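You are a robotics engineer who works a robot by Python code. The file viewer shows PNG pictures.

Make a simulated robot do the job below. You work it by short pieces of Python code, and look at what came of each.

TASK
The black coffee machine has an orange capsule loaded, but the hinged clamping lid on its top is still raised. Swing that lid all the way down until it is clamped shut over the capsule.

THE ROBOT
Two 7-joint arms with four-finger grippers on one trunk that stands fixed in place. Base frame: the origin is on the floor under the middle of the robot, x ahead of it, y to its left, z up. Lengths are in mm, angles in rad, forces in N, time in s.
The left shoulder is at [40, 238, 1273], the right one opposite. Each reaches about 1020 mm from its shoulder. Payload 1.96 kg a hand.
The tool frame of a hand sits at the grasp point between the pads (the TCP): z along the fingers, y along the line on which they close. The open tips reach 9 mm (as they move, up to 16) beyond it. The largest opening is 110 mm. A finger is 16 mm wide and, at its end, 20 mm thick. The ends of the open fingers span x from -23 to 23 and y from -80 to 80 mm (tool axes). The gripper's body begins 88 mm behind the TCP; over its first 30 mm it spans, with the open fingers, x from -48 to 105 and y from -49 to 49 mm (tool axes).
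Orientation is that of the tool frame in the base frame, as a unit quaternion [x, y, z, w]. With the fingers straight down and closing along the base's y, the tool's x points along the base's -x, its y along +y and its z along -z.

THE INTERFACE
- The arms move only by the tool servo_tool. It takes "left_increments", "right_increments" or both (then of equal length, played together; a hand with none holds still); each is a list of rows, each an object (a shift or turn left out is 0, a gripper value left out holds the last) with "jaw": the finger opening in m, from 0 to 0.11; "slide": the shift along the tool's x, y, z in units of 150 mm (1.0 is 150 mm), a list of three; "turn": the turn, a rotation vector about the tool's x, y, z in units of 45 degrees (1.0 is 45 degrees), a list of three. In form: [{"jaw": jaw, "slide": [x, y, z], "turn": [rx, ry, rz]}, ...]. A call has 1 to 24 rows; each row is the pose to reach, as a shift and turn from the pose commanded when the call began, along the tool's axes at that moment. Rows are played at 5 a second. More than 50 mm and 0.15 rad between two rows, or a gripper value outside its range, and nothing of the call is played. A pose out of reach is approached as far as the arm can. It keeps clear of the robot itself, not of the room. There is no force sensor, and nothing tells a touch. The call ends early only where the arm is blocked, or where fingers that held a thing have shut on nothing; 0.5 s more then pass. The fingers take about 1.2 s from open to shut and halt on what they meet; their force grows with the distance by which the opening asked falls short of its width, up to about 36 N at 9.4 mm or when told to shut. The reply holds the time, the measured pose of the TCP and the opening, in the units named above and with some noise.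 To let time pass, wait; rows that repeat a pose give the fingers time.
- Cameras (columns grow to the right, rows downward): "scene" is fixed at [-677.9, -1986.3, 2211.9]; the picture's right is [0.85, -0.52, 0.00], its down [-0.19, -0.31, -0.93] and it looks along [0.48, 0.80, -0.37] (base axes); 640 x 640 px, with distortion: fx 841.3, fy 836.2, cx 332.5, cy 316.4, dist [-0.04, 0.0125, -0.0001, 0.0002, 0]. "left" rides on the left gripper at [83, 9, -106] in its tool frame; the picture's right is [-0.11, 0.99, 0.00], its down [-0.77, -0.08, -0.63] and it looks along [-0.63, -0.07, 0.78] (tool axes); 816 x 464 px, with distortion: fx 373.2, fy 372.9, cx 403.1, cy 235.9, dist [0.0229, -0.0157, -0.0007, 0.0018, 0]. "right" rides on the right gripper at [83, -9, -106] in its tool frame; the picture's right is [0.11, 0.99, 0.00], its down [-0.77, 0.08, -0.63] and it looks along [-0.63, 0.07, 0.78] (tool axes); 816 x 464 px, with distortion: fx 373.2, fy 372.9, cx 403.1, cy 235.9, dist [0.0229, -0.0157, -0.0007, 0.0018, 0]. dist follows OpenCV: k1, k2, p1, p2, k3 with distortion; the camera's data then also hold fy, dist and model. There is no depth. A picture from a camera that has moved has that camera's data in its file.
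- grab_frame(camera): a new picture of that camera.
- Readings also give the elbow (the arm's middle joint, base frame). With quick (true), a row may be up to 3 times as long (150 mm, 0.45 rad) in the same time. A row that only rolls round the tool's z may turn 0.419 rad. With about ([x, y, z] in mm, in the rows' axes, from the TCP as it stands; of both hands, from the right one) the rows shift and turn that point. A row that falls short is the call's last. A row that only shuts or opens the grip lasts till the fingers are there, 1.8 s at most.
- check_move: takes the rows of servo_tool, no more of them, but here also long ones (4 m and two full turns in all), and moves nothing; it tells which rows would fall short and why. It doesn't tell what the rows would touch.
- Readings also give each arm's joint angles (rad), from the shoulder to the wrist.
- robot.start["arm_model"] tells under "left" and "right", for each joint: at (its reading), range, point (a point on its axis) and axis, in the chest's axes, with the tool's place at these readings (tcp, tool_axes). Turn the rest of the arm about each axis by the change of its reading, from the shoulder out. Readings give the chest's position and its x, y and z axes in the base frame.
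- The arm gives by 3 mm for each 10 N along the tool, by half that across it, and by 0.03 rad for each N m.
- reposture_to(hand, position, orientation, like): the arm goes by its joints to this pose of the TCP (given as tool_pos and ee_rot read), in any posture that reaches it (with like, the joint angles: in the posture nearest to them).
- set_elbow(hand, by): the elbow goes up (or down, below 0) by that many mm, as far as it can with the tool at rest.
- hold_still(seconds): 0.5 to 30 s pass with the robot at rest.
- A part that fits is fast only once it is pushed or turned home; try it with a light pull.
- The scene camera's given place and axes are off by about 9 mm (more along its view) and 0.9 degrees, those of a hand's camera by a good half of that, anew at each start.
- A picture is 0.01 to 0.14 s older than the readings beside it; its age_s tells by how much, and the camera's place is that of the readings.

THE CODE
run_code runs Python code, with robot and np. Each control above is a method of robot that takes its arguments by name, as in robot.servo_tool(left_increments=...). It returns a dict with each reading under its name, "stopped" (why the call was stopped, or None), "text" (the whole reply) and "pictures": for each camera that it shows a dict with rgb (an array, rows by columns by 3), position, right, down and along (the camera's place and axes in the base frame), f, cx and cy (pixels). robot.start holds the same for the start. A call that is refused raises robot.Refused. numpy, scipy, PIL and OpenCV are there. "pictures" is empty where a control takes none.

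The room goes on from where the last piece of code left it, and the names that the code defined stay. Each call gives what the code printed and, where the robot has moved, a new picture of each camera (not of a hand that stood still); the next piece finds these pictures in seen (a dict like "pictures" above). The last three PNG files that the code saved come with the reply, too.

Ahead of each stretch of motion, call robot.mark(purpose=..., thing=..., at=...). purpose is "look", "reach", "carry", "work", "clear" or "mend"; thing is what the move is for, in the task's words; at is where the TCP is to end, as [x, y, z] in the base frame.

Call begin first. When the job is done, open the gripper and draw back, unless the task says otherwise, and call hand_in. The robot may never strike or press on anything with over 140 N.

Request:
begin()

```text
The code runs in /workdir/runs/start0.
clock: 0.0
left_tool_pos: [393.6, 212.4, 1415.4]
left_ee_rot: [-0.03, 1.0, -0.001, 0.001]
left_finger_gap: 110.0
left_joint angles: [2.367, 0.749, -1.555, 1.918, -1.696, 2.372, -2.677]
left_elbow: [280.7, 513.4, 1520.9]
right_tool_pos: [350.9, -101.6, 1372.9]
right_ee_rot: [-0.029, 1.0, 0.001, -0.001]
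right_finger_gap: 110.0
right_joint angles: [2.1, 0.504, -1.204, 2.049, -1.712, 2.34, -2.328]
right_elbow: [382.8, -424.7, 1485.0]
chest position: [0.1, 0.6, 1272.9]
chest axes: [[1.0, 0.0, 0.0], [0.0, 1.0, 0.0], [0.0, 0.0, 1.0]]
at 0 s; pictures: scene, right, left
```

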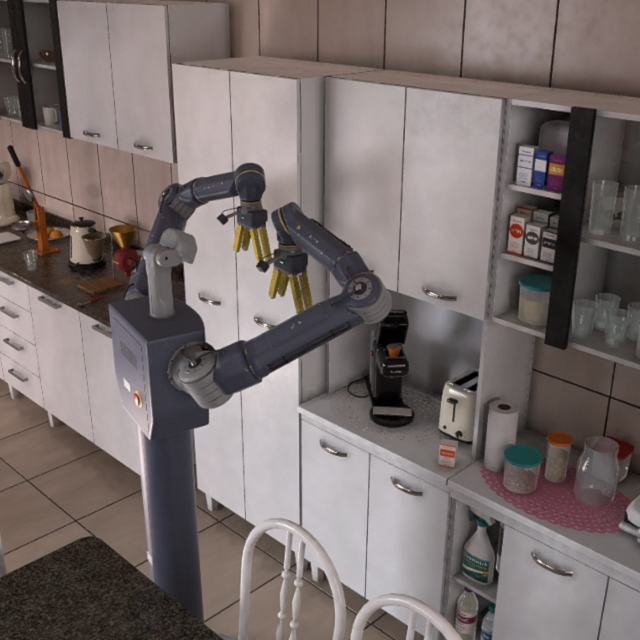

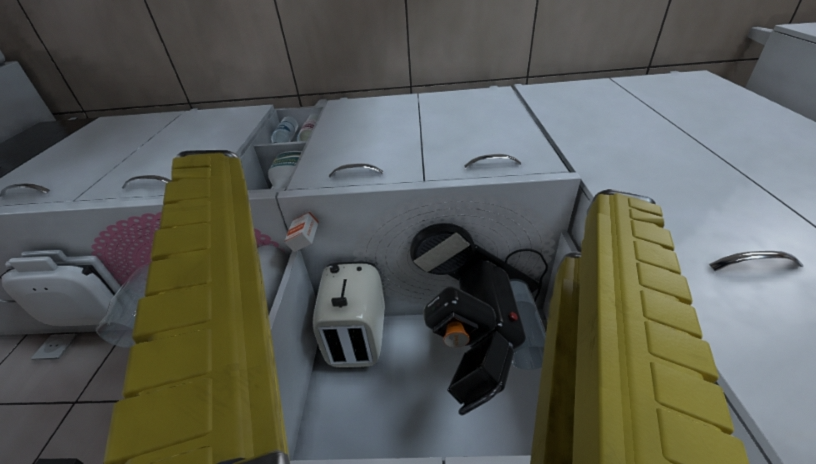

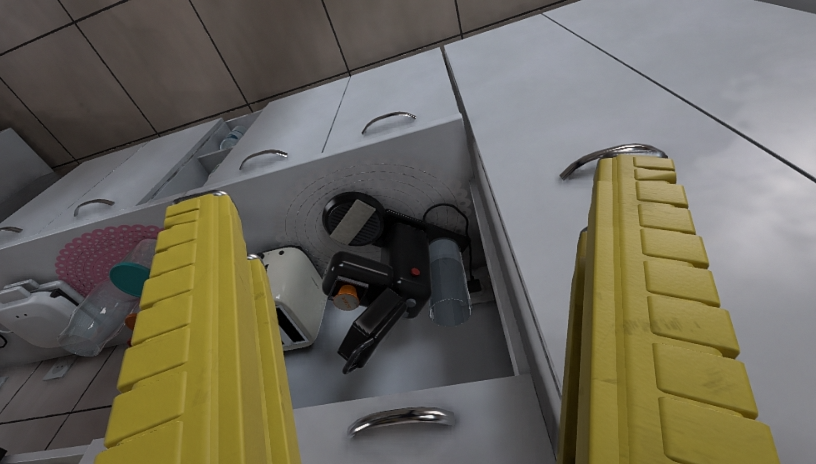

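```python
from PIL import Image
import cv2
S=robot.start
print(S.keys())
P=S['pictures']
for k,v in P.items():
    print(k,{a:(b if a!='rgb' else b.shape) for a,b in v.items()})
print(S['arm_model'])
def crop(p,box,name,s=4,gain=1.0,gamma=1.0):
    im=p['rgb'][box[1]:box[3],box[0]:box[2]].astype(float)/255
    im=np.clip((im*gain),0,1)**gamma
    im=cv2.resize((im*255).astype(np.uint8),None,fx=s,fy=s,interpolation=cv2.INTER_CUBIC)
    Image.fromarray(im).save(name)
crop(P['scene'],(330,280,490,450),'s.png',6,1.2,0.6)
crop(P['right'],(390,210,570,430),'r.png',5,1.4,0.6)
crop(P['left'],(300,180,500,390),'l.png',5,1.4,0.6)
```

```text
dict_keys(['stopped', 'text', 'clock', 'left_tool_pos', 'left_ee_rot', 'left_finger_gap', 'left_joint angles', 'left_elbow', 'right_tool_pos', 'right_ee_rot', 'right_finger_gap', 'right_joint angles', 'right_elbow', 'chest position', 'chest axes', 'pictures', 'arm_model'])
scene {'position': array([ -677.9, -1986.3,  2211.9]), 'right': array([ 0.8544, -0.5196,  0.    ]), 'down': array([-0.19  , -0.3124, -0.9308]), 'along': array([ 0.4836,  0.7953, -0.3656]), 'f': 841.3, 'cx': 332.5, 'cy': 316.4, 'fy': 836.2, 'dist': array([-0.04  ,  0.0125, -0.0001,  0.0002,  0.    ]), 'model': 'radial', 'age_s': 0.121, 'rgb': (640, 640, 3)}
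right {'position': array([ 269.5, -114.4, 1480.5]), 'right': array([-0.1639,  0.9865,  0.0023]), 'down': array([0.7663, 0.1259, 0.63  ]), 'along': array([ 0.6212,  0.105 , -0.7766]), 'f': 373.2, 'cx': 403.1, 'cy': 235.9, 'fy': 372.9, 'dist': array([ 0.0229, -0.0157, -0.0007,  0.0018,  0.    ]), 'model': 'radial', 'age_s': 0.123, 'rgb': (464, 816, 3)}
left {'position': array([ 310.7,  215.3, 1521.3]), 'right': array([ 4.770e-02,  9.988e-01, -7.000e-04]), 'down': array([ 0.7762, -0.0366,  0.6293]), 'along': array([ 0.6286, -0.0306, -0.7771]), 'f': 373.2, 'cx': 403.1, 'cy': 235.9, 'fy': 372.9, 'dist': array([ 0.0229, -0.0157, -0.0007,  0.0018,  0.    ]), 'model': 'radial', 'age_s': 0.104, 'rgb': (464, 816, 3)}
{'left': {'at': [2.36702, 0.74805, -1.55491, 1.91794, -1.69646, 2.37103, -2.67734], 'range': [[-1.15192, 2.96706], [-0.40143, 2.56563], [-2.56563, 2.56563], [0.03491, 2.51327], [-2.86234, 2.86234], [-2.86234, 2.86234], [-3.00197, 3.00197]], 'point': [[40.0, 161.1, 0.0], [40.0, 238.3, 0.0], [108.1, 328.6, 69.5], [282.2, 515.1, 248.3], [332.2, 426.8, 302.0], [393.5, 211.8, 369.5], [393.5, 211.7, 314.5]], 'axis': [[0.0, -1.0, 0.0], [-0.7147, 0.0, 0.6995], [-0.5127, -0.6802, -0.5238], [0.7221, -0.0117, -0.6916], [-0.2622, 0.9206, -0.2893], [0.3404, 0.797, 0.4988], [0.0002, 0.0016, 1.0]], 'slides': [False, False, False, False, False, False, False], 'tcp': [393.5, 211.4, 141.7], 'tool_axes': [[-0.9982, -0.0603, 0.0003], [-0.0603, 0.9982, -0.0016], [-0.0002, -0.0016, -1.0]]}, 'right': {'at': [2.09981, 0.50527, -1.20498, 2.04814, -1.71164, 2.34084, -2.32827], 'range': [[-1.15192, 2.96706], [-0.40143, 2.56563], [-2.56563, 2.56563], [0.03491, 2.51327], [-2.86234, 2.86234], [-2.86234, 2.86234], [-3.00197, 3.00197]], 'point': [[40.0, -161.1, 0.0], [40.0, -238.3, 0.0], [140.3, -302.6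, 58.6], [381.2, -425.5, 213.2], [388.9, -323.1, 264.4], [351.4, -101.6, 328.4], [351.3, -101.5, 273.4]], 'axis': [[0.0, -1.0, 0.0], [0.5047, 0.0, -0.8633], [0.7554, -0.484, 0.4416], [-0.6208, -0.313, 0.7188], [-0.1608, 0.9482, 0.2739], [-0.6628, 0.559, -0.4982], [-0.0012, 0.002, -1.0]], 'slides': [False, False, False, False, False, False, False], 'tcp': [351.1, -101.1, 100.6], 'tool_axes': [[-0.9984, -0.0573, 0.0011], [-0.0573, 0.9984, 0.0021], [-0.0012, 0.002, -1.0]]}}
at 0 s; pictures: s.png, r.png, l.png
```

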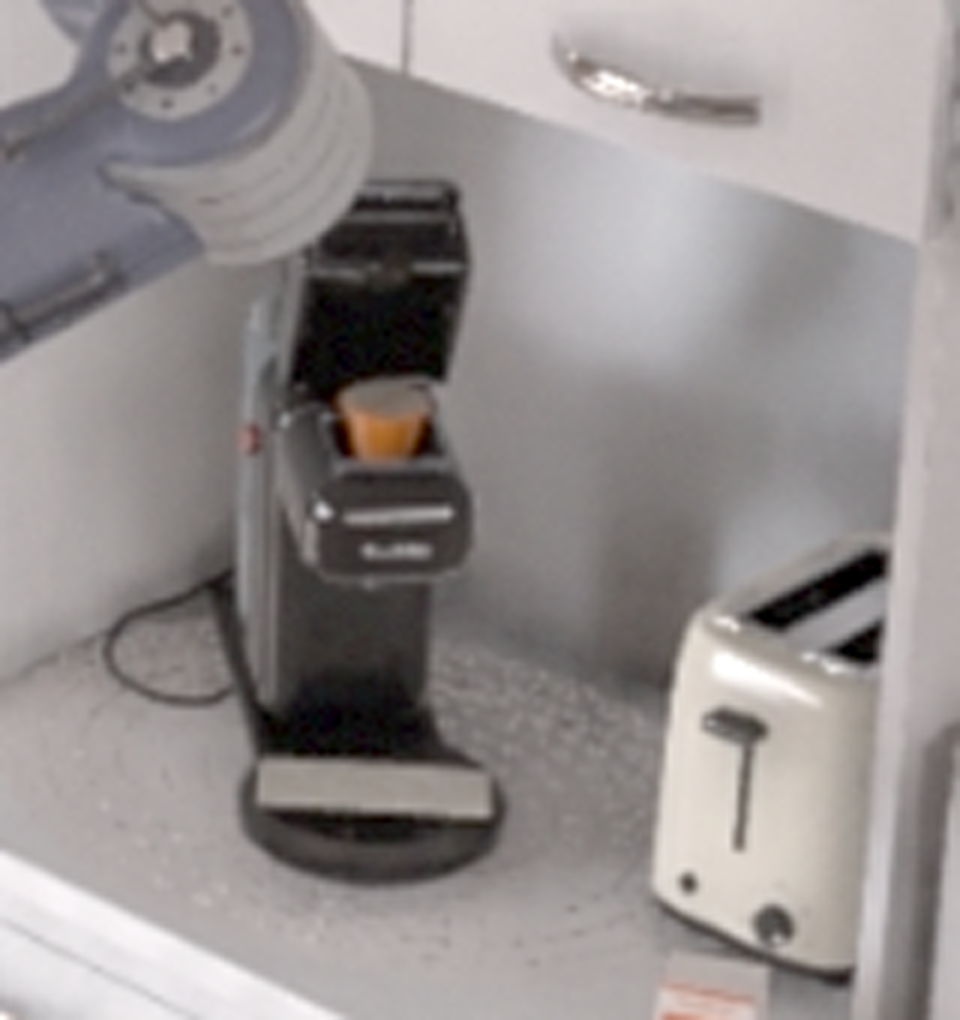

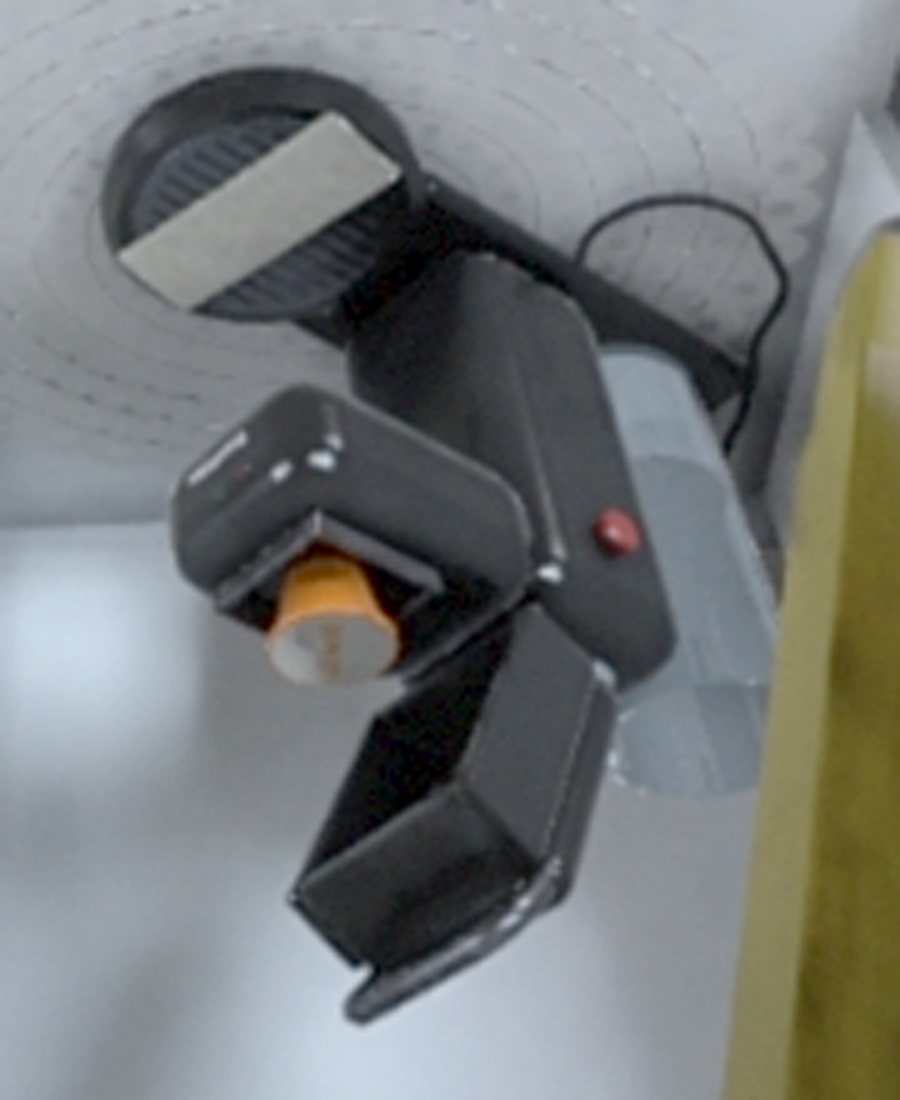

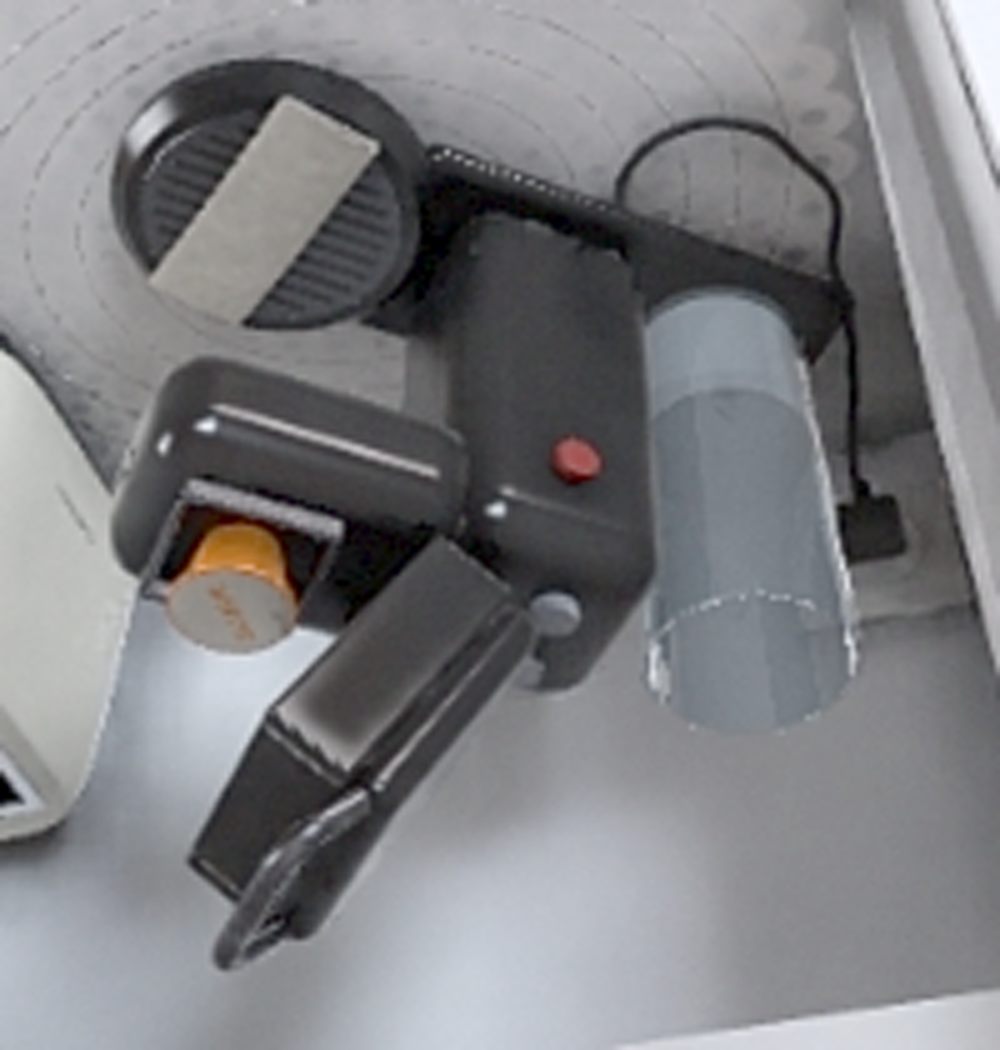

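```python
def avg(cam,n=8):
    ps=[robot.grab_frame(camera=cam)['pictures'][cam] for i in range(n)]
    p=dict(ps[-1]); p['rgb']=np.mean([q['rgb'].astype(float) for q in ps],0)
    for k in ['position','right','down','along']:
        p[k]=np.mean([q[k] for q in ps],0)
    return p
A={c:avg(c) for c in ['scene','left','right']}
def Kof(p): return np.array([[p['f'],0,p['cx']],[0,p['fy'],p['cy']],[0,0,1]])
def Rof(p): return np.array([p['right'],p['down'],p['along']])
def ray(p,uv):
    x=cv2.undistortPoints(np.array([[uv]],float),Kof(p),np.array(p['dist']))[0,0]
    d=Rof(p).T@np.array([x[0],x[1],1]); return np.array(p['position']),d/np.linalg.norm(d)
def proj(p,X):
    X=np.atleast_2d(np.array(X,float)); c=(X-p['position'])@Rof(p).T
    return cv2.projectPoints(c,np.zeros(3),np.zeros(3),Kof(p),np.array(p['dist']))[0][:,0]
def tri(obs):
    M=np.zeros((3,3));b=np.zeros(3)
    for p,uv in obs:
        o,d=ray(p,uv);Q=np.eye(3)-np.outer(d,d);M+=Q;b+=Q@o
    X=np.linalg.solve(M,b)
    return X,[np.round(proj(p,X)[0]-uv,1) for p,uv in obs]
def gcrop(p,box,name,s=6,gain=1.4,gamma=0.6,pts=None,lines=None,step=10):
    im=p['rgb'][box[1]:box[3],box[0]:box[2]].astype(float)/255
    im=np.clip((im*gain),0,1)**gamma
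    im=cv2.resize((im*255).astype(np.uint8),None,fx=s,fy=s,interpolation=cv2.INTER_CUBIC)
    f=lambda uv:(int(round((uv[0]-box[0]+.5)*s-.5)),int(round((uv[1]-box[1]+.5)*s-.5)))
    for u in range((box[0]//step+1)*step,box[2],step):
        x=f((u,0))[0];cv2.line(im,(x,0),(x,8),(255,255,0),1);cv2.putText(im,str(u),(x-12,20),0,0.35,(255,255,0),1)
    for v in range((box[1]//step+1)*step,box[3],step):
        y=f((0,v))[1];cv2.line(im,(0,y),(8,y),(255,255,0),1);cv2.putText(im,str(v),(10,y+4),0,0.35,(255,255,0),1)
    if pts is not None:
        for uv in proj(p,pts): cv2.circle(im,f(uv),3,(0,255,0),1)
    if lines is not None:
        for L in lines:
            uv=proj(p,L)
            for a,b in zip(uv[:-1],uv[1:]): cv2.line(im,f(a),f(b),(0,255,0),1,cv2.LINE_AA)
    Image.fromarray(im).save(name)
gcrop(A['scene'],(350,295,430,385),'s.png',12,1.3,0.5)
gcrop(A['right'],(415,275,545,425),'r.png',8,1.8,0.6)
gcrop(A['left'],(315,240,445,385),'l.png',8,1.8,0.6)
rr=lambda x,y:(390+(x+.5)/5-.5,210+(y+.5)/5-.5)
ll=lambda x,y:(300+(x+.5)/5-.5,180+(y+.5)/5-.5)
ss=lambda x,y:(330+(x+.5)/6-.5,280+(y+.5)/6-.5)
np.set_printoptions(precision=3,suppress=True)
for n,r,l,s in [('caps',(333,648),(232,610),(385,397)),('red',(618,532),(577,460),(250,438)),('hood fl low',(457,786),(270,715),(303,268)),('hood fr low',(293,900),(190,862),(466,266)),('hood bl low',(537,603),(443,537),None),('seat fl',(318,514),(190,485),None),('plate1',(335,112),(287,96),(260,808)),('plate2',(402,172),(380,146),(260,760)),('plate3',(120,258),(150,286),(492,818))]:
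    X,e=tri([(A['right'],rr(*r)),(A['left'],ll(*l))]); print(n,X,e, None if s is None else proj(A['scene'],X)[0]-ss(*s))
```

```text
caps [ 840.177   82.716 1056.114] [array([ 0. , -0.1]), array([0., 0.])] [ 5.376 12.714]
red [841.902 213.513 981.764] [array([ 0.1, -0.4]), array([-0. ,  0.4])] [ 5.824 11.974]
hood fl low [ 808.877  108.836 1129.929] [array([ 0. , -0.1]), array([0. , 0.1])] [ 7.369 13.222]
hood fr low [ 885.479   70.454 1133.06 ] [array([-0. ,  0.2]), array([ 0.1, -0.2])] [ 5.863 11.867]
hood bl low [ 826.369  162.203 1035.734] [array([ 0. , -0.2]), array([-0. ,  0.2])] None
seat fl [ 800.077   69.579 1027.955] [array([-0.2,  0.6]), array([ 0.1, -0.6])] None
plate1 [763.171  90.67  825.053] [array([ 0., -0.]), array([0., 0.])] [4.348 9.887]
plate2 [791.393 129.528 826.198] [array([ 0. , -0.1]), array([0. , 0.1])] [ 4.807 10.905]
plate3 [866.933  11.623 825.786] [array([-0.1,  0.3]), array([ 0.1, -0.3])] [4.225 9.943]
at 4 s; pictures: s.png, r.png, l.png
```

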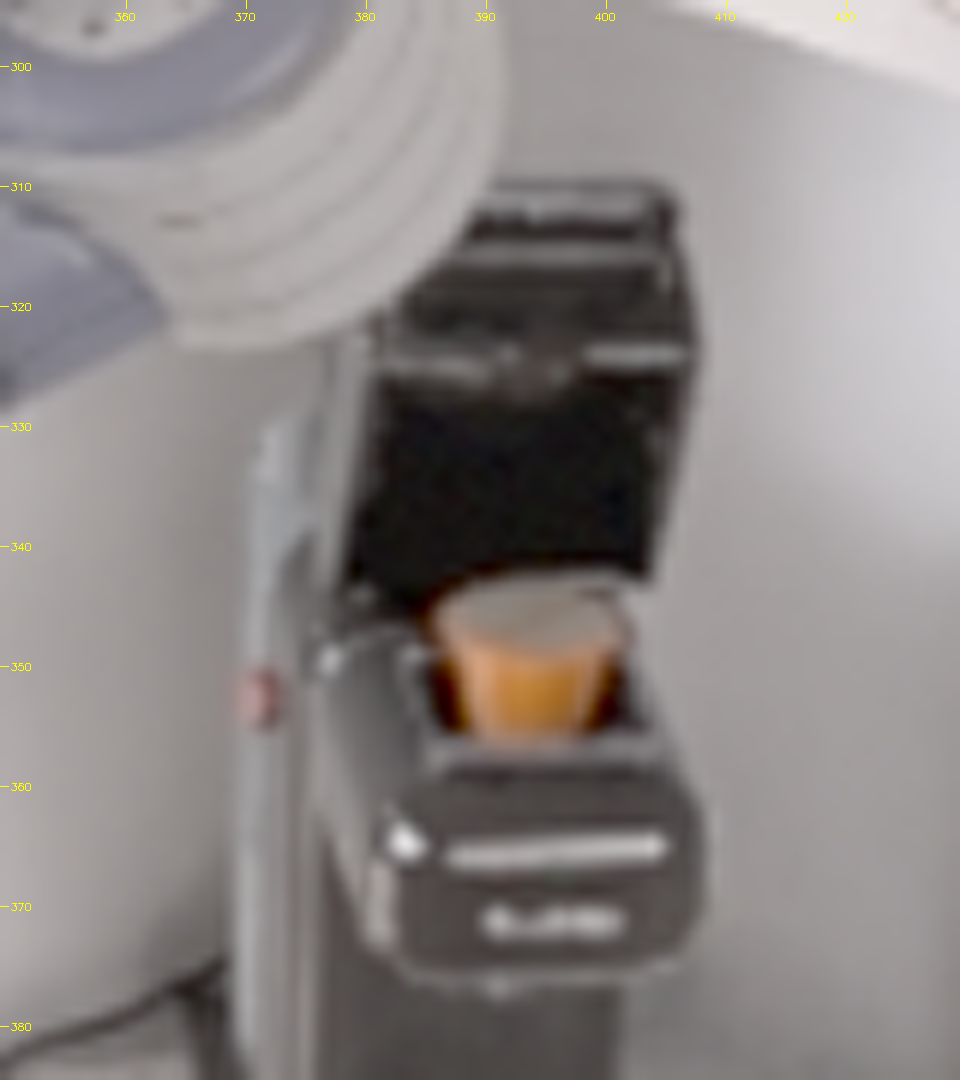

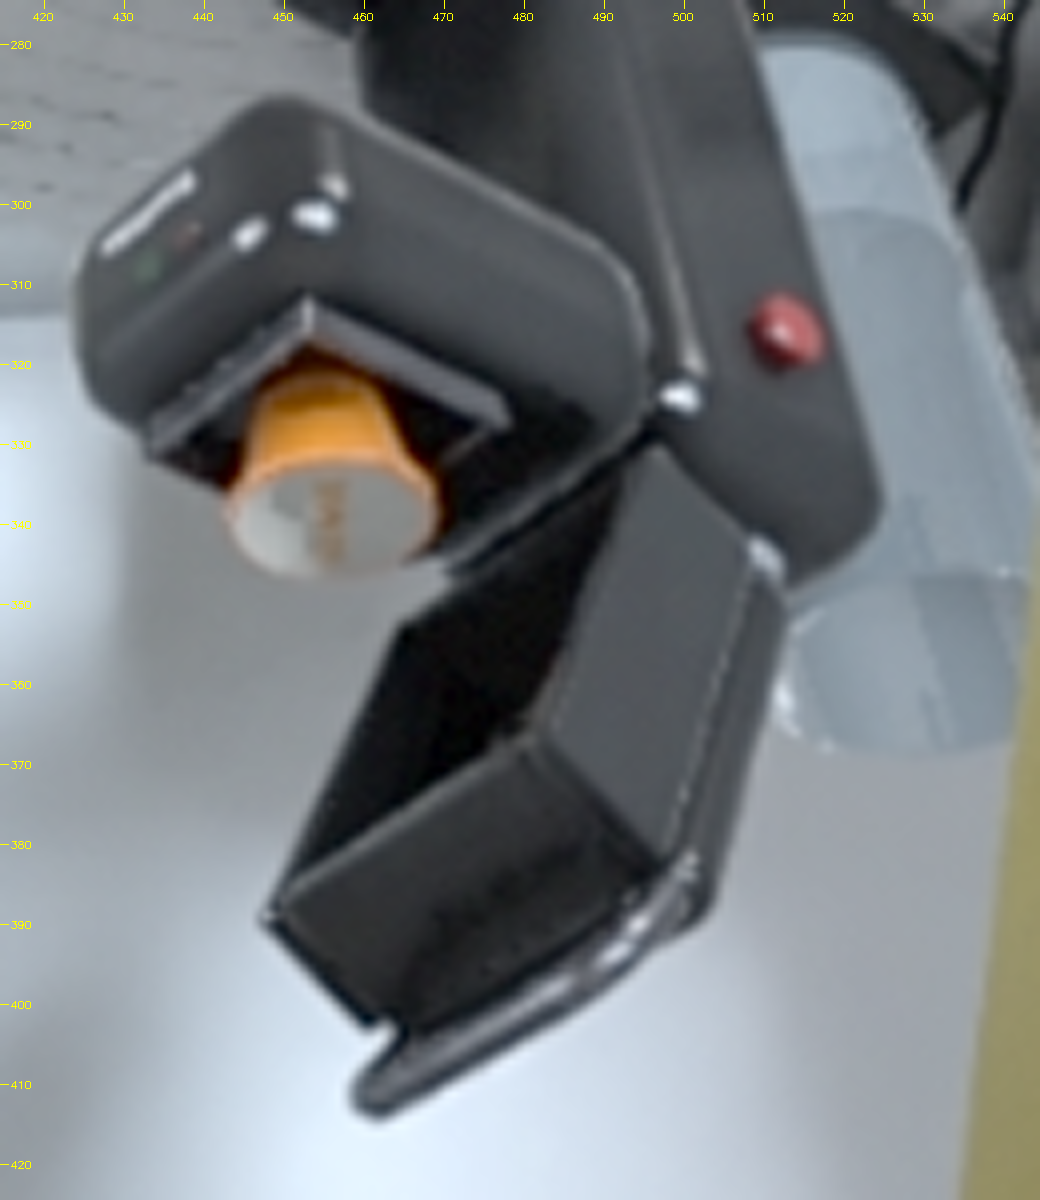

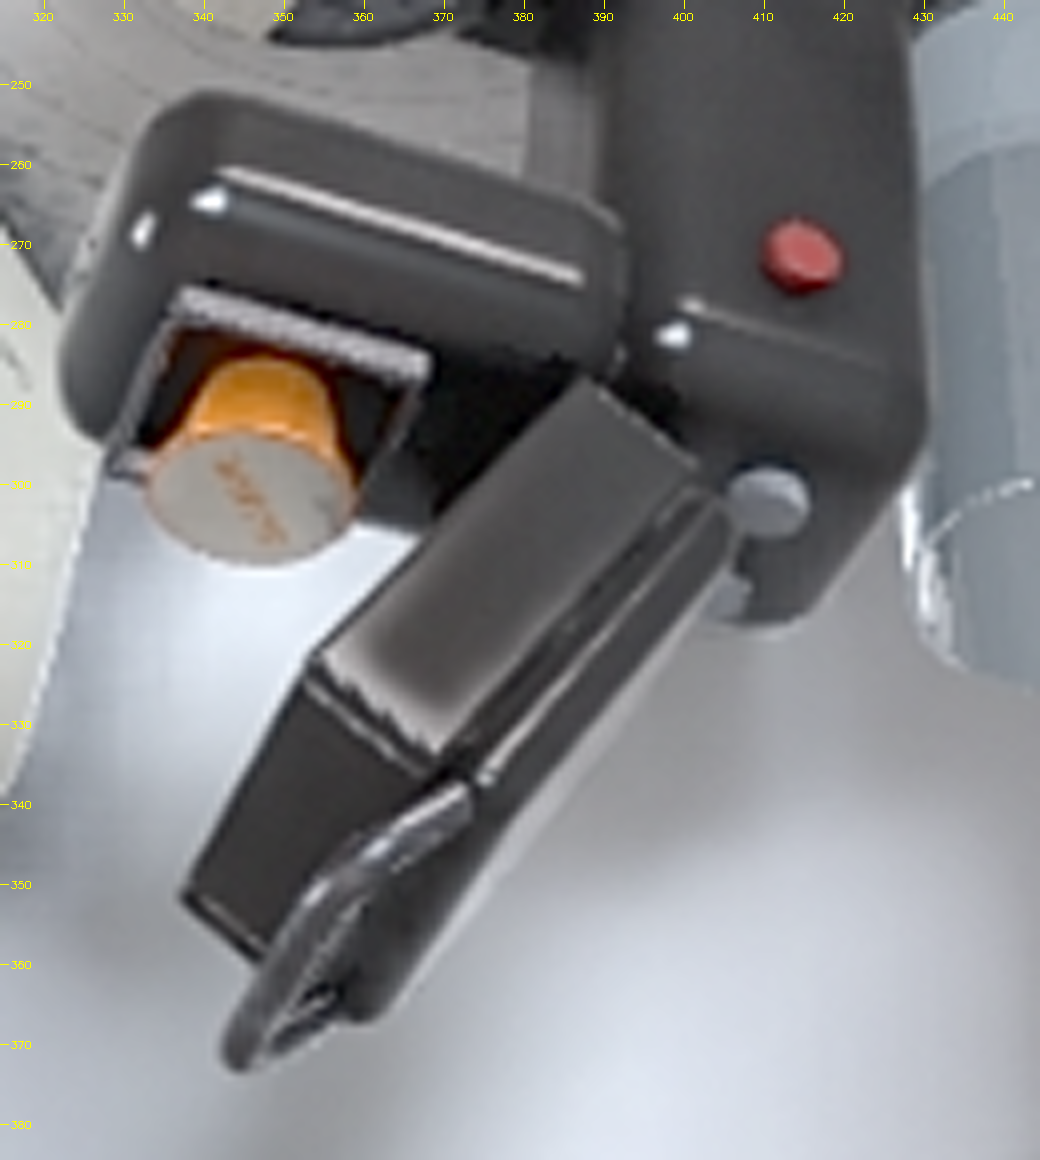

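```python
r8=lambda x,y:(415+(x+.5)/8-.5,275+(y+.5)/8-.5)
l8=lambda x,y:(315+(x+.5)/8-.5,240+(y+.5)/8-.5)
T={}
for n,r,l in [('caps',(332,517),(250,495)),('red',(790,330),(803,258)),('hfl',(530,738),(310,660)),('hfr',(262,914),(180,898)),('hbl',(655,440),(585,376)),('hfl_top',(665,868),(432,760)),('hbl_top',(762,550),(700,466)),('hfr_top',(365,1028),(260,962)),('seat fl',(310,318),(178,312)),('seat bl',(510,425),(428,378)),('seat fr',(148,455),(108,475)),('handle R',(375,1095),(240,1050)),('handle L',(620,945),(330,890)),('handle Lroot',(692,875),(465,800))]:
    X,e=tri([(A['right'],r8(*r)),(A['left'],l8(*l))]); T[n]=X; print(n,X,e)
for a,b in [('hfl','hfr'),('hbl','hfl'),('hfl','hfl_top'),('hbl','hbl_top'),('seat bl','seat fl'),('seat fl','seat fr'),('handle L','handle R')]:
    d=T[b]-T[a]; print(a,b,d,np.linalg.norm(d),np.degrees(np.arctan2(d[1],d[0])),np.degrees(np.arcsin(d[2]/np.linalg.norm(d))))
gcrop(A['right'],(240,130,660,464),'r.png',3,1.5,0.7,step=20)
gcrop(A['left'],(230,90,680,464),'l.png',3,1.5,0.7,step=20)
gcrop(A['scene'],(240,230,560,520),'s.png',4,1.1,0.8,step=20)
```

```text
caps [ 839.848   82.393 1056.182] [array([ 0. , -0.1]), array([0. , 0.1])]
red [841.586 213.451 982.072] [array([ 0. , -0.2]), array([-0. ,  0.2])]
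hfl [ 808.128  108.376 1129.952] [array([ 0.1, -0.3]), array([-0. ,  0.3])]
hfr [ 886.561   69.166 1131.496] [array([-0.1,  0.4]), array([ 0.1, -0.4])]
hbl [ 826.181  161.226 1034.62 ] [array([ 0. , -0.1]), array([0. , 0.1])]
hfl_top [ 813.163  134.811 1152.935] [array([ 0.1, -0.8]), array([-0.1,  0.8])]
hbl_top [ 837.992  187.761 1053.849] [array([ 0.1, -0.4]), array([-0. ,  0.4])]
hfr_top [ 882.851   89.754 1154.318] [array([ 0.3, -1.5]), array([-0.3,  1.5])]
seat fl [ 799.452   68.989 1033.326] [array([-0.2,  0.7]), array([ 0.1, -0.8])]
seat bl [ 823.957  124.357 1036.137] [array([ 0.1, -0.3]), array([-0. ,  0.3])]
seat fr [ 855.391   42.806 1033.295] [array([-0.1,  0.4]), array([ 0.1, -0.4])]
handle R [ 881.155   88.54  1172.94 ] [array([-0. ,  0.2]), array([ 0.1, -0.3])]
handle L [ 809.399  118.008 1178.817] [array([-0.4,  2.7]), array([ 0.4, -2.7])]
handle Lroot [ 818.939  141.594 1154.432] [array([-0.2,  1.3]), array([ 0.2, -1.4])]
hfl hfr [ 78.432 -39.211   1.544] 87.70109202355013 -26.561756947241474 1.0088682718087014
hbl hfl [-18.053 -52.85   95.332] 110.48622358251896 -108.85968035686788 59.636974843770446
hfl hfl_top [ 5.035 26.435 22.983] 35.389107730118575 79.21616902419731 40.5000386204805
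hbl hbl_top [11.811 26.535 19.229] 34.83334888234342 66.00526318942143 33.507086558394825
seat bl seat fl [-24.505 -55.369  -2.81 ] 60.6145483828547 -113.87330611371496 -2.6574912485248463
seat fl seat fr [ 55.939 -26.182  -0.031] 61.763113700043604 -25.082158413044784 -0.028730380656589775
handle L handle R [ 71.756 -29.467  -5.877] 77.79325184575279 -22.326037817093916 -4.332653905954128
at 4 s; pictures: r.png, l.png, s.png
```

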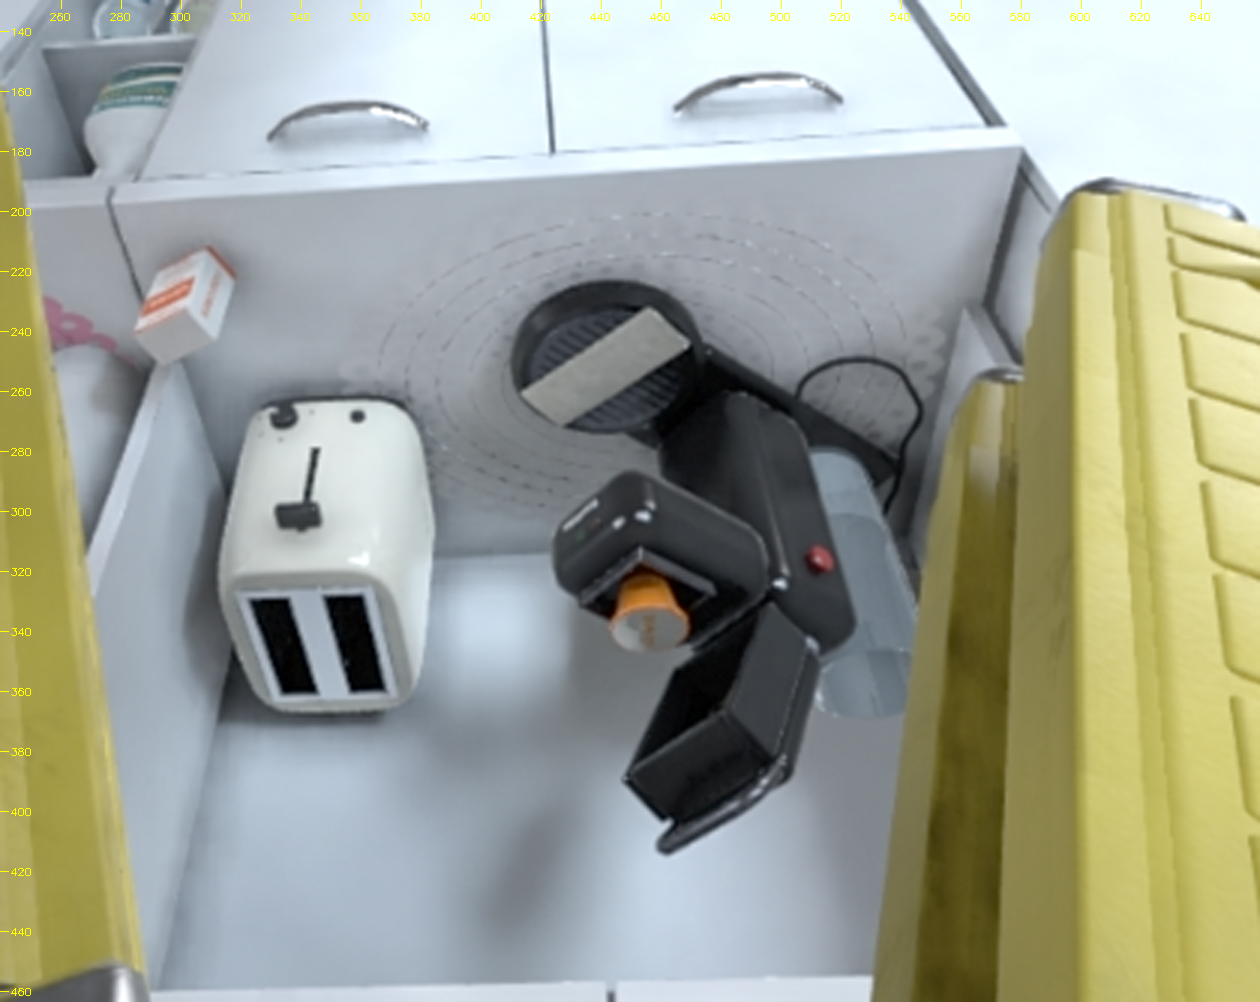

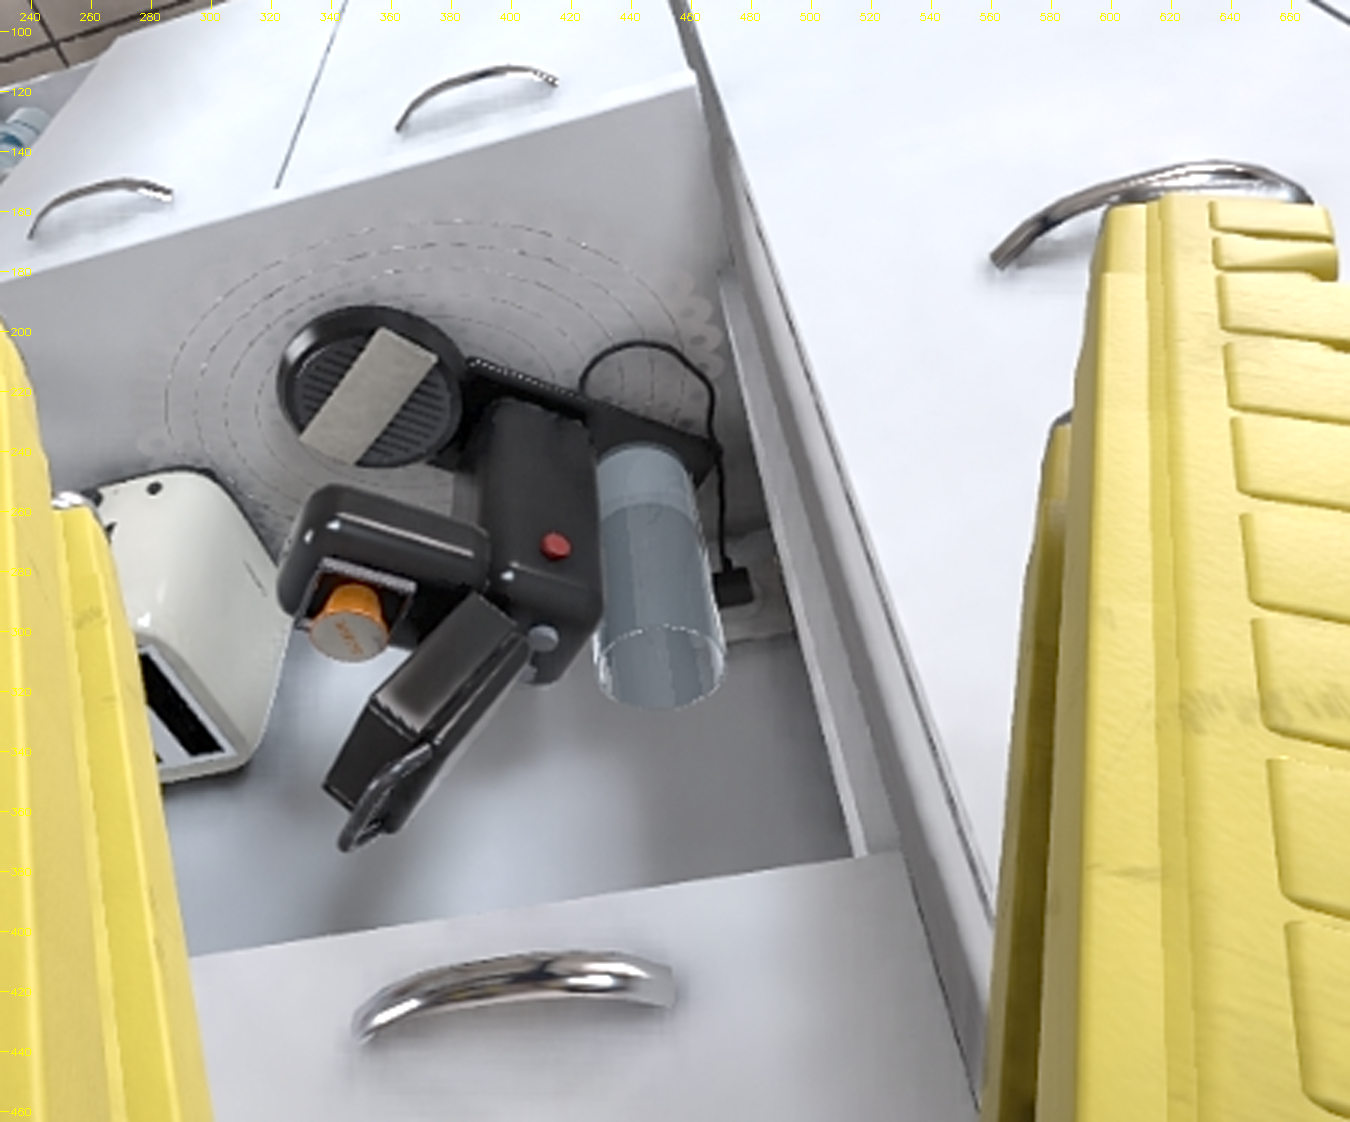

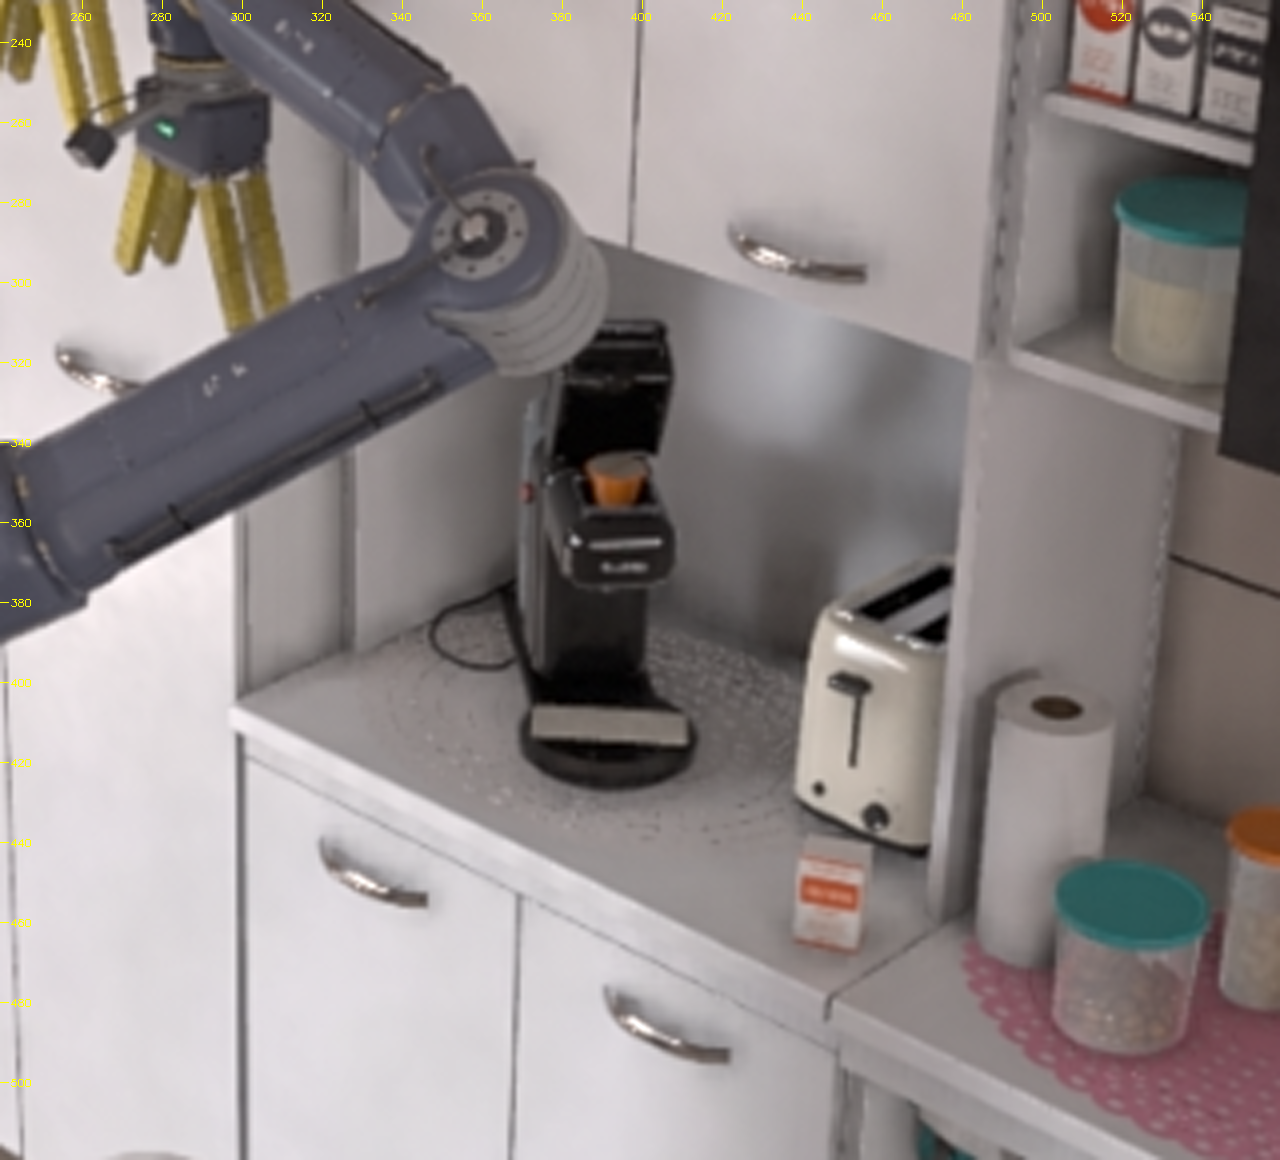

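```python
from scipy.spatial.transform import Rotation as Ro
from scipy.optimize import least_squares
r3=lambda x,y:(240+(x+.5)/3-.5,130+(y+.5)/3-.5)
l3=lambda x,y:(230+(x+.5)/3-.5,90+(y+.5)/3-.5)
s4=lambda x,y:(240+(x+.5)/4-.5,230+(y+.5)/4-.5)
s12=lambda x,y:(350+(x+.5)/12-.5,295+(y+.5)/12-.5)
obs={
'caps':dict(right=r8(332,517),left=l8(250,495),scene=s12(530,615)),
'red':dict(right=r8(790,330),left=l8(803,258),scene=s12(255,698)),
'hfr':dict(right=r8(262,914),left=l8(180,898),scene=s12(697,362)),
'hfl':dict(right=r8(530,738),left=l8(310,660)),
'p1':dict(right=rr(335,112),left=ll(287,96),scene=ss(260,808)),
'p2':dict(right=rr(402,172),left=ll(380,146),scene=ss(260,760)),
'p3':dict(right=rr(120,258),left=ll(150,286),scene=ss(492,818)),
'ctrL':dict(right=r3(1022,148),left=l3(696,86),scene=s4(232,708)),
'ctrR':dict(right=r3(112,203),scene=s4(829,997)),
'h1a':dict(right=r3(843,102),left=l3(557,83),scene=s4(325,846)),
'h1b':dict(right=r3(675,110),left=l3(398,130),scene=s4(427,901)),
'h2a':dict(right=r3(428,127),left=l3(172,196),scene=s4(608,995)),
'h2b':dict(right=r3(268,138),left=l3(30,238),scene=s4(730,1056)),
'doorgap':dict(right=r3(611,983),scene=s4(632,250)),
'wallR':dict(right=r3(165,358),scene=s4(938,922)),
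'wallL':dict(right=r3(965,305),left=l3(722,275),scene=s4(352,652)),
}
cams=['scene','left','right'];names=list(obs)
def adj(x):
    out={}
    for i,c in enumerate(cams):
        p=dict(A[c]);R=Ro.from_rotvec(x[6*i:6*i+3]).as_matrix()
        for k in['right','down','along']:p[k]=R@A[c][k]
        p['position']=A[c]['position']+x[6*i+3:6*i+6];out[c]=p
    return out
sig=np.array([.009]*3+[6]*3+([.005]*3+[3]*3)*2)
def res(x):
    C=adj(x);r=list(x[:18]/sig);Xs=dict(zip(names,x[18:].reshape(-1,3)))
    for n in names:
        for c,uv in obs[n].items(): r+=list((proj(C[c],Xs[n])[0]-uv)/0.7)
    for a,b in [('ctrL','ctrR'),('h1a','h2b'),('h1b','h2a'),('h1a','h1b')]: r.append((Xs[a][2]-Xs[b][2])/1.5)
    return np.array(r)
x0=np.concatenate([np.zeros(18)]+[tri([(A[c],uv) for c,uv in obs[n].items()])[0] for n in names])
sol=least_squares(res,x0,loss='soft_l1');print(sol.cost,sol.x[:18].reshape(3,6))
C=adj(sol.x);W=dict(zip(names,sol.x[18:].reshape(-1,3)))
for n in names: print(n,W[n],tri([(C[c],uv) for c,uv in obs[n].items()])[1])
def onz(p,uv,z):
    o,d=ray(p,uv);return o+d*(z-o[2])/d[2]
zd=W['doorgap'][2]
print('door edge',[onz(C['left'],l3(*q),zd) for q in[(190,957),(550,905),(900,852)]],[onz(C['right'],r3(*q),zd) for q in[(150,992),(870,976)]],onz(C['scene'],s4(975,362),zd))
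for n,r,l in [('caps',(332,517),(250,495)),('red',(790,330),(803,258)),('hfl',(530,738),(310,660)),('hfr',(262,914),(180,898)),('hbl',(655,440),(585,376)),('hfl_top',(665,868),(432,760)),('hbl_top',(762,550),(700,466)),('hfr_top',(365,1028),(260,962)),('seat fl',(310,318),(178,312)),('seat bl',(510,425),(428,378)),('seat fr',(148,455),(108,475)),('handle R',(375,1095),(240,1050)),('handle L',(620,945),(330,890)),('handle Lroot',(692,875),(465,800))]:
    X,e=tri([(C['right'],r8(*r)),(C['left'],l8(*l))]); T[n]=X; print(n,X,e)
```

```text
12.541667488905789 [[-0.015  0.004 -0.006  0.356  0.24  -0.58 ]
 [ 0.004 -0.    -0.     0.856  0.859 -0.284]
 [-0.004 -0.001  0.003 -0.957 -0.927  0.432]]
caps [ 844.506   83.702 1052.764] [array([0.3, 0.6]), array([-0.2,  0.7]), array([-0.3,  0.6])]
red [845.725 215.823 977.949] [array([0.4, 0.1]), array([-0.2, -0.2]), array([ 0.1, -0. ])]
hfr [ 890.301   70.32  1128.918] [array([0.1, 0.1]), array([-0. , -0.6]), array([ 0.1, -0.2])]
hfl [ 812.123  109.829 1126.962] [array([ 0.1, -0.3]), array([-0. ,  0.3])]
p1 [772.557  92.141 811.983] [array([-0.4,  0. ]), array([0.2, 0.2]), array([-0.3,  0. ])]
p2 [799.246 131.56  816.176] [array([-0. ,  0.2]), array([-0. ,  0.3]), array([-0.3,  0.2])]
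p3 [877.678  11.805 813.498] [array([-0.3,  0.1]), array([ 0.2, -0.1]), array([-0.1, -0.1])]
ctrL [609.972 323.545 781.351] [array([-0.3, -0.7]), array([0.4, 0. ]), array([ 0.2, -0.3])]
ctrR [ 767.832 -317.317  781.156] [array([-0.1,  0.3]), array([-0.2,  0.2])]
h1a [646.825 231.621 673.517] [array([-0.7, -0.3]), array([0.3, 0.9]), array([-0.6, -0. ])]
h1b [676.955 103.752 673.106] [array([0.3, 0. ]), array([-0.1, -0.2]), array([ 0.1, -0. ])]
h2a [726.084 -90.808 672.295] [array([-0.,  0.]), array([0. , 0.2]), array([-0.2,  0.1])]
h2b [ 757.18  -218.609  673.828] [array([0.2, 0. ]), array([-0.1, -0.2]), array([ 0.1, -0.1])]
doorgap [ 815.846   32.844 1271.445] [array([-0.1, -0.3]), array([-0. , -0.1])]
wallR [ 911.302 -279.568  783.737] [array([ 0.2, -0.8]), array([ 0.4, -0.5])]
wallL [753.612 348.6   784.404] [array([1.3, 1.1]), array([-0.6, -1.4]), array([0.6, 0.2])]
door edge [array([ 809.997,   41.931, 1271.445]), array([ 773.038,  207.386, 1271.445]), array([ 737.972,  350.967, 1271.445])] [array([ 863.307, -176.881, 1271.445]), array([ 787.133,  146.451, 1271.445])] [ 893.282 -287.694 1271.445]
caps [ 845.095   83.707 1051.861] [array([ 0. , -0.1]), array([0. , 0.1])]
red [847.52  216.193 976.325] [array([-0. ,  0.1]), array([ 0. , -0.1])]
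hfl [ 812.208  109.83  1126.878] [array([ 0.1, -0.3]), array([-0. ,  0.3])]
hfr [ 890.933   70.364 1128.717] [array([-0.1,  0.3]), array([ 0.1, -0.4])]
hbl [ 831.419  163.292 1029.915] [array([-0.,  0.]), array([ 0. , -0.1])]
hfl_top [ 816.857  136.423 1150.307] [array([ 0.1, -0.7]), array([-0.1,  0.7])]
hbl_top [ 842.952  190.012 1049.634] [array([ 0. , -0.2]), array([-0. ,  0.1])]
hfr_top [ 886.79    91.089 1151.931] [array([ 0.3, -1.5]), array([-0.3,  1.5])]
seat fl [ 804.872   70.15  1028.269] [array([-0.2,  0.7]), array([ 0.1, -0.8])]
seat bl [ 829.268  126.076 1031.398] [array([ 0. , -0.2]), array([-0. ,  0.2])]
seat fr [ 861.163   43.755 1028.499] [array([-0.1,  0.3]), array([ 0.1, -0.3])]
handle R [ 884.84    89.843 1170.799] [array([-0. ,  0.2]), array([ 0.1, -0.2])]
handle L [ 812.794  119.448 1176.53 ] [array([-0.4,  2.7]), array([ 0.4, -2.8])]
handle Lroot [ 822.579  143.232 1151.868] [array([-0.2,  1.5]), array([ 0.2, -1.5])]
at 4 s; pictures: none, as the robot has not moved
```

```python
yaw=np.radians(-115.5)
F=np.array([np.cos(yaw),np.sin(yaw),0]);Sd=np.array([-F[1],F[0],0]);Z=np.array([0,0,1.])
O=np.array([845,83.7,0])
M=lambda a,s,z:O+a*F+s*Sd+z*Z
toM=lambda X:np.array([(X-O)@F,(X-O)@Sd,X[2]])
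H=np.array([-68,1028.])
def lid(r,n,s,th):
    c,sn=np.cos(th),np.sin(th);return M(H[0]+r*c-n*sn,s,H[1]+r*sn+n*c)
def lidlines(th,L=115,Hn=50,w=45):
    out=[]
    for s in(-w,w): out.append([lid(r,n,s,th) for r,n in[(2,0),(L,0),(L,Hn),(2,Hn),(2,0)]])
    for r,n in[(L,0),(L,Hn),(2,Hn)]: out.append([lid(r,n,-w,th),lid(r,n,w,th)])
    out.append([lid(L,40,-35,th),lid(147,34,-35,th),lid(147,34,35,th),lid(L,40,35,th)])
    return out
LL=lidlines(np.radians(59))
gcrop(C['scene'],(350,295,430,385),'s.png',10,1.3,0.5,lines=LL)
gcrop(C['right'],(415,275,545,425),'r.png',7,1.8,0.6,lines=LL)
gcrop(C['left'],(315,240,445,385),'l.png',7,1.8,0.6,lines=LL)
def handR(head,pitch,roll=0):
    h,p=np.radians(head),np.radians(pitch)
    z=np.array([np.cos(h)*np.cos(p),np.sin(h)*np.cos(p),-np.sin(p)]);y=np.array([-np.sin(h),np.cos(h),0]);x=np.cross(y,z)
    return Ro.from_matrix(np.array([x,y,z]).T)*Ro.from_rotvec([0,0,np.radians(roll)])
cmd=[np.array(S['right_tool_pos'],float),Ro.from_quat(S['right_ee_rot'])]
def rows(poses,jaw=None):
    out=[]
    for i,(p,R) in enumerate(poses):
        r=dict(slide=(cmd[1].inv().apply(p-cmd[0])/150).tolist(),turn=((cmd[1].inv()*R).as_rotvec()/(np.pi/4)).tolist())
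        if jaw is not None: r['jaw']=float(jaw[i] if np.ndim(jaw) else jaw)
        out.append(r)
    return out
def steps(poses):
    ps=[tuple(cmd)]+list(poses)
    return max(np.linalg.norm(a[0]-b[0]) for a,b in zip(ps,ps[1:])),max((a[1].inv()*b[1]).magnitude() for a,b in zip(ps,ps[1:]))
P0,R0=cmd;P1=np.array([755,175,1182.]);R1=handR(-4,10)
Pc=np.array([600,-30,1190.])
N=18;path1=[]
for i in range(1,N+1):
    t=i/N;u=0.25*t+0.75*(3*t*t-2*t**3)
    p=(1-u)**2*P0+2*u*(1-u)*Pc+u*u*P1;R=R0*Ro.from_rotvec(u*(R0.inv()*R1).as_rotvec())
    path1.append((p,R));w=p-227*R.apply([0,0,1]);print(p.round(),w.round(),round(np.linalg.norm(w-[400,135,max(1410,min(w[2],1640))])))
print(steps(path1))
print(robot.check_move(right_increments=rows(path1,0.0)))
R2=handR(-10,10)
print(robot.check_move(right_increments=rows(path1+[(M(-103,-10,1165),R2),(M(-60,-10,1165),R2),(M(-10,-10,1135),R2),(M(12,-10,1090),R2)],0.0))['text'])
```

```text
[ 361.  -99. 1365.] [ 355.  -99. 1592.] 238
[ 377.  -94. 1354.] [ 361.  -94. 1580.] 232
[ 398.  -86. 1339.] [ 368.  -86. 1564.] 224
[ 424.  -77. 1322.] [ 377.  -77. 1544.] 213
[ 452.  -65. 1304.] [ 386.  -65. 1521.] 200
[ 482.  -52. 1285.] [ 396.  -50. 1495.] 185
[ 513.  -35. 1266.] [ 407.  -33. 1467.] 168
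[ 545.  -17. 1249.] [ 419.  -14. 1438.] 150
[ 576.    3. 1234.] [ 431.    8. 1408.] 131
[ 607.   25. 1220.] [ 443.   31. 1378.] 117
[ 635.   48. 1209.] [ 456.   56. 1349.] 115
[ 662.   71. 1200.] [ 470.   80. 1321.] 126
[ 685.   94. 1193.] [ 483.  105. 1296.] 144
[ 706.  116. 1188.] [ 496.  128. 1273.] 167
[ 724.  136. 1185.] [ 508.  150. 1255.] 190
[ 738.  153. 1183.] [ 519.  168. 1239.] 210
[ 749.  167. 1182.] [ 527.  182. 1228.] 226
[ 755.  175. 1182.] [ 532.  191. 1221.] 237
(np.float64(40.50180475455743), 0.10682672917732411)
{'stopped': None, 'text': 'every row is in reach', 'every row is in reach': '', 'pictures': {}}
right hand would fall short: row 19 (row 19: joint 2, 5 at its end (1 is at the shoulder); short by 9.0 mm and 0.017 rad; another posture of the arm reaches the last pose)
at 7 s; pictures: scene, s.png, r.png, l.png
```

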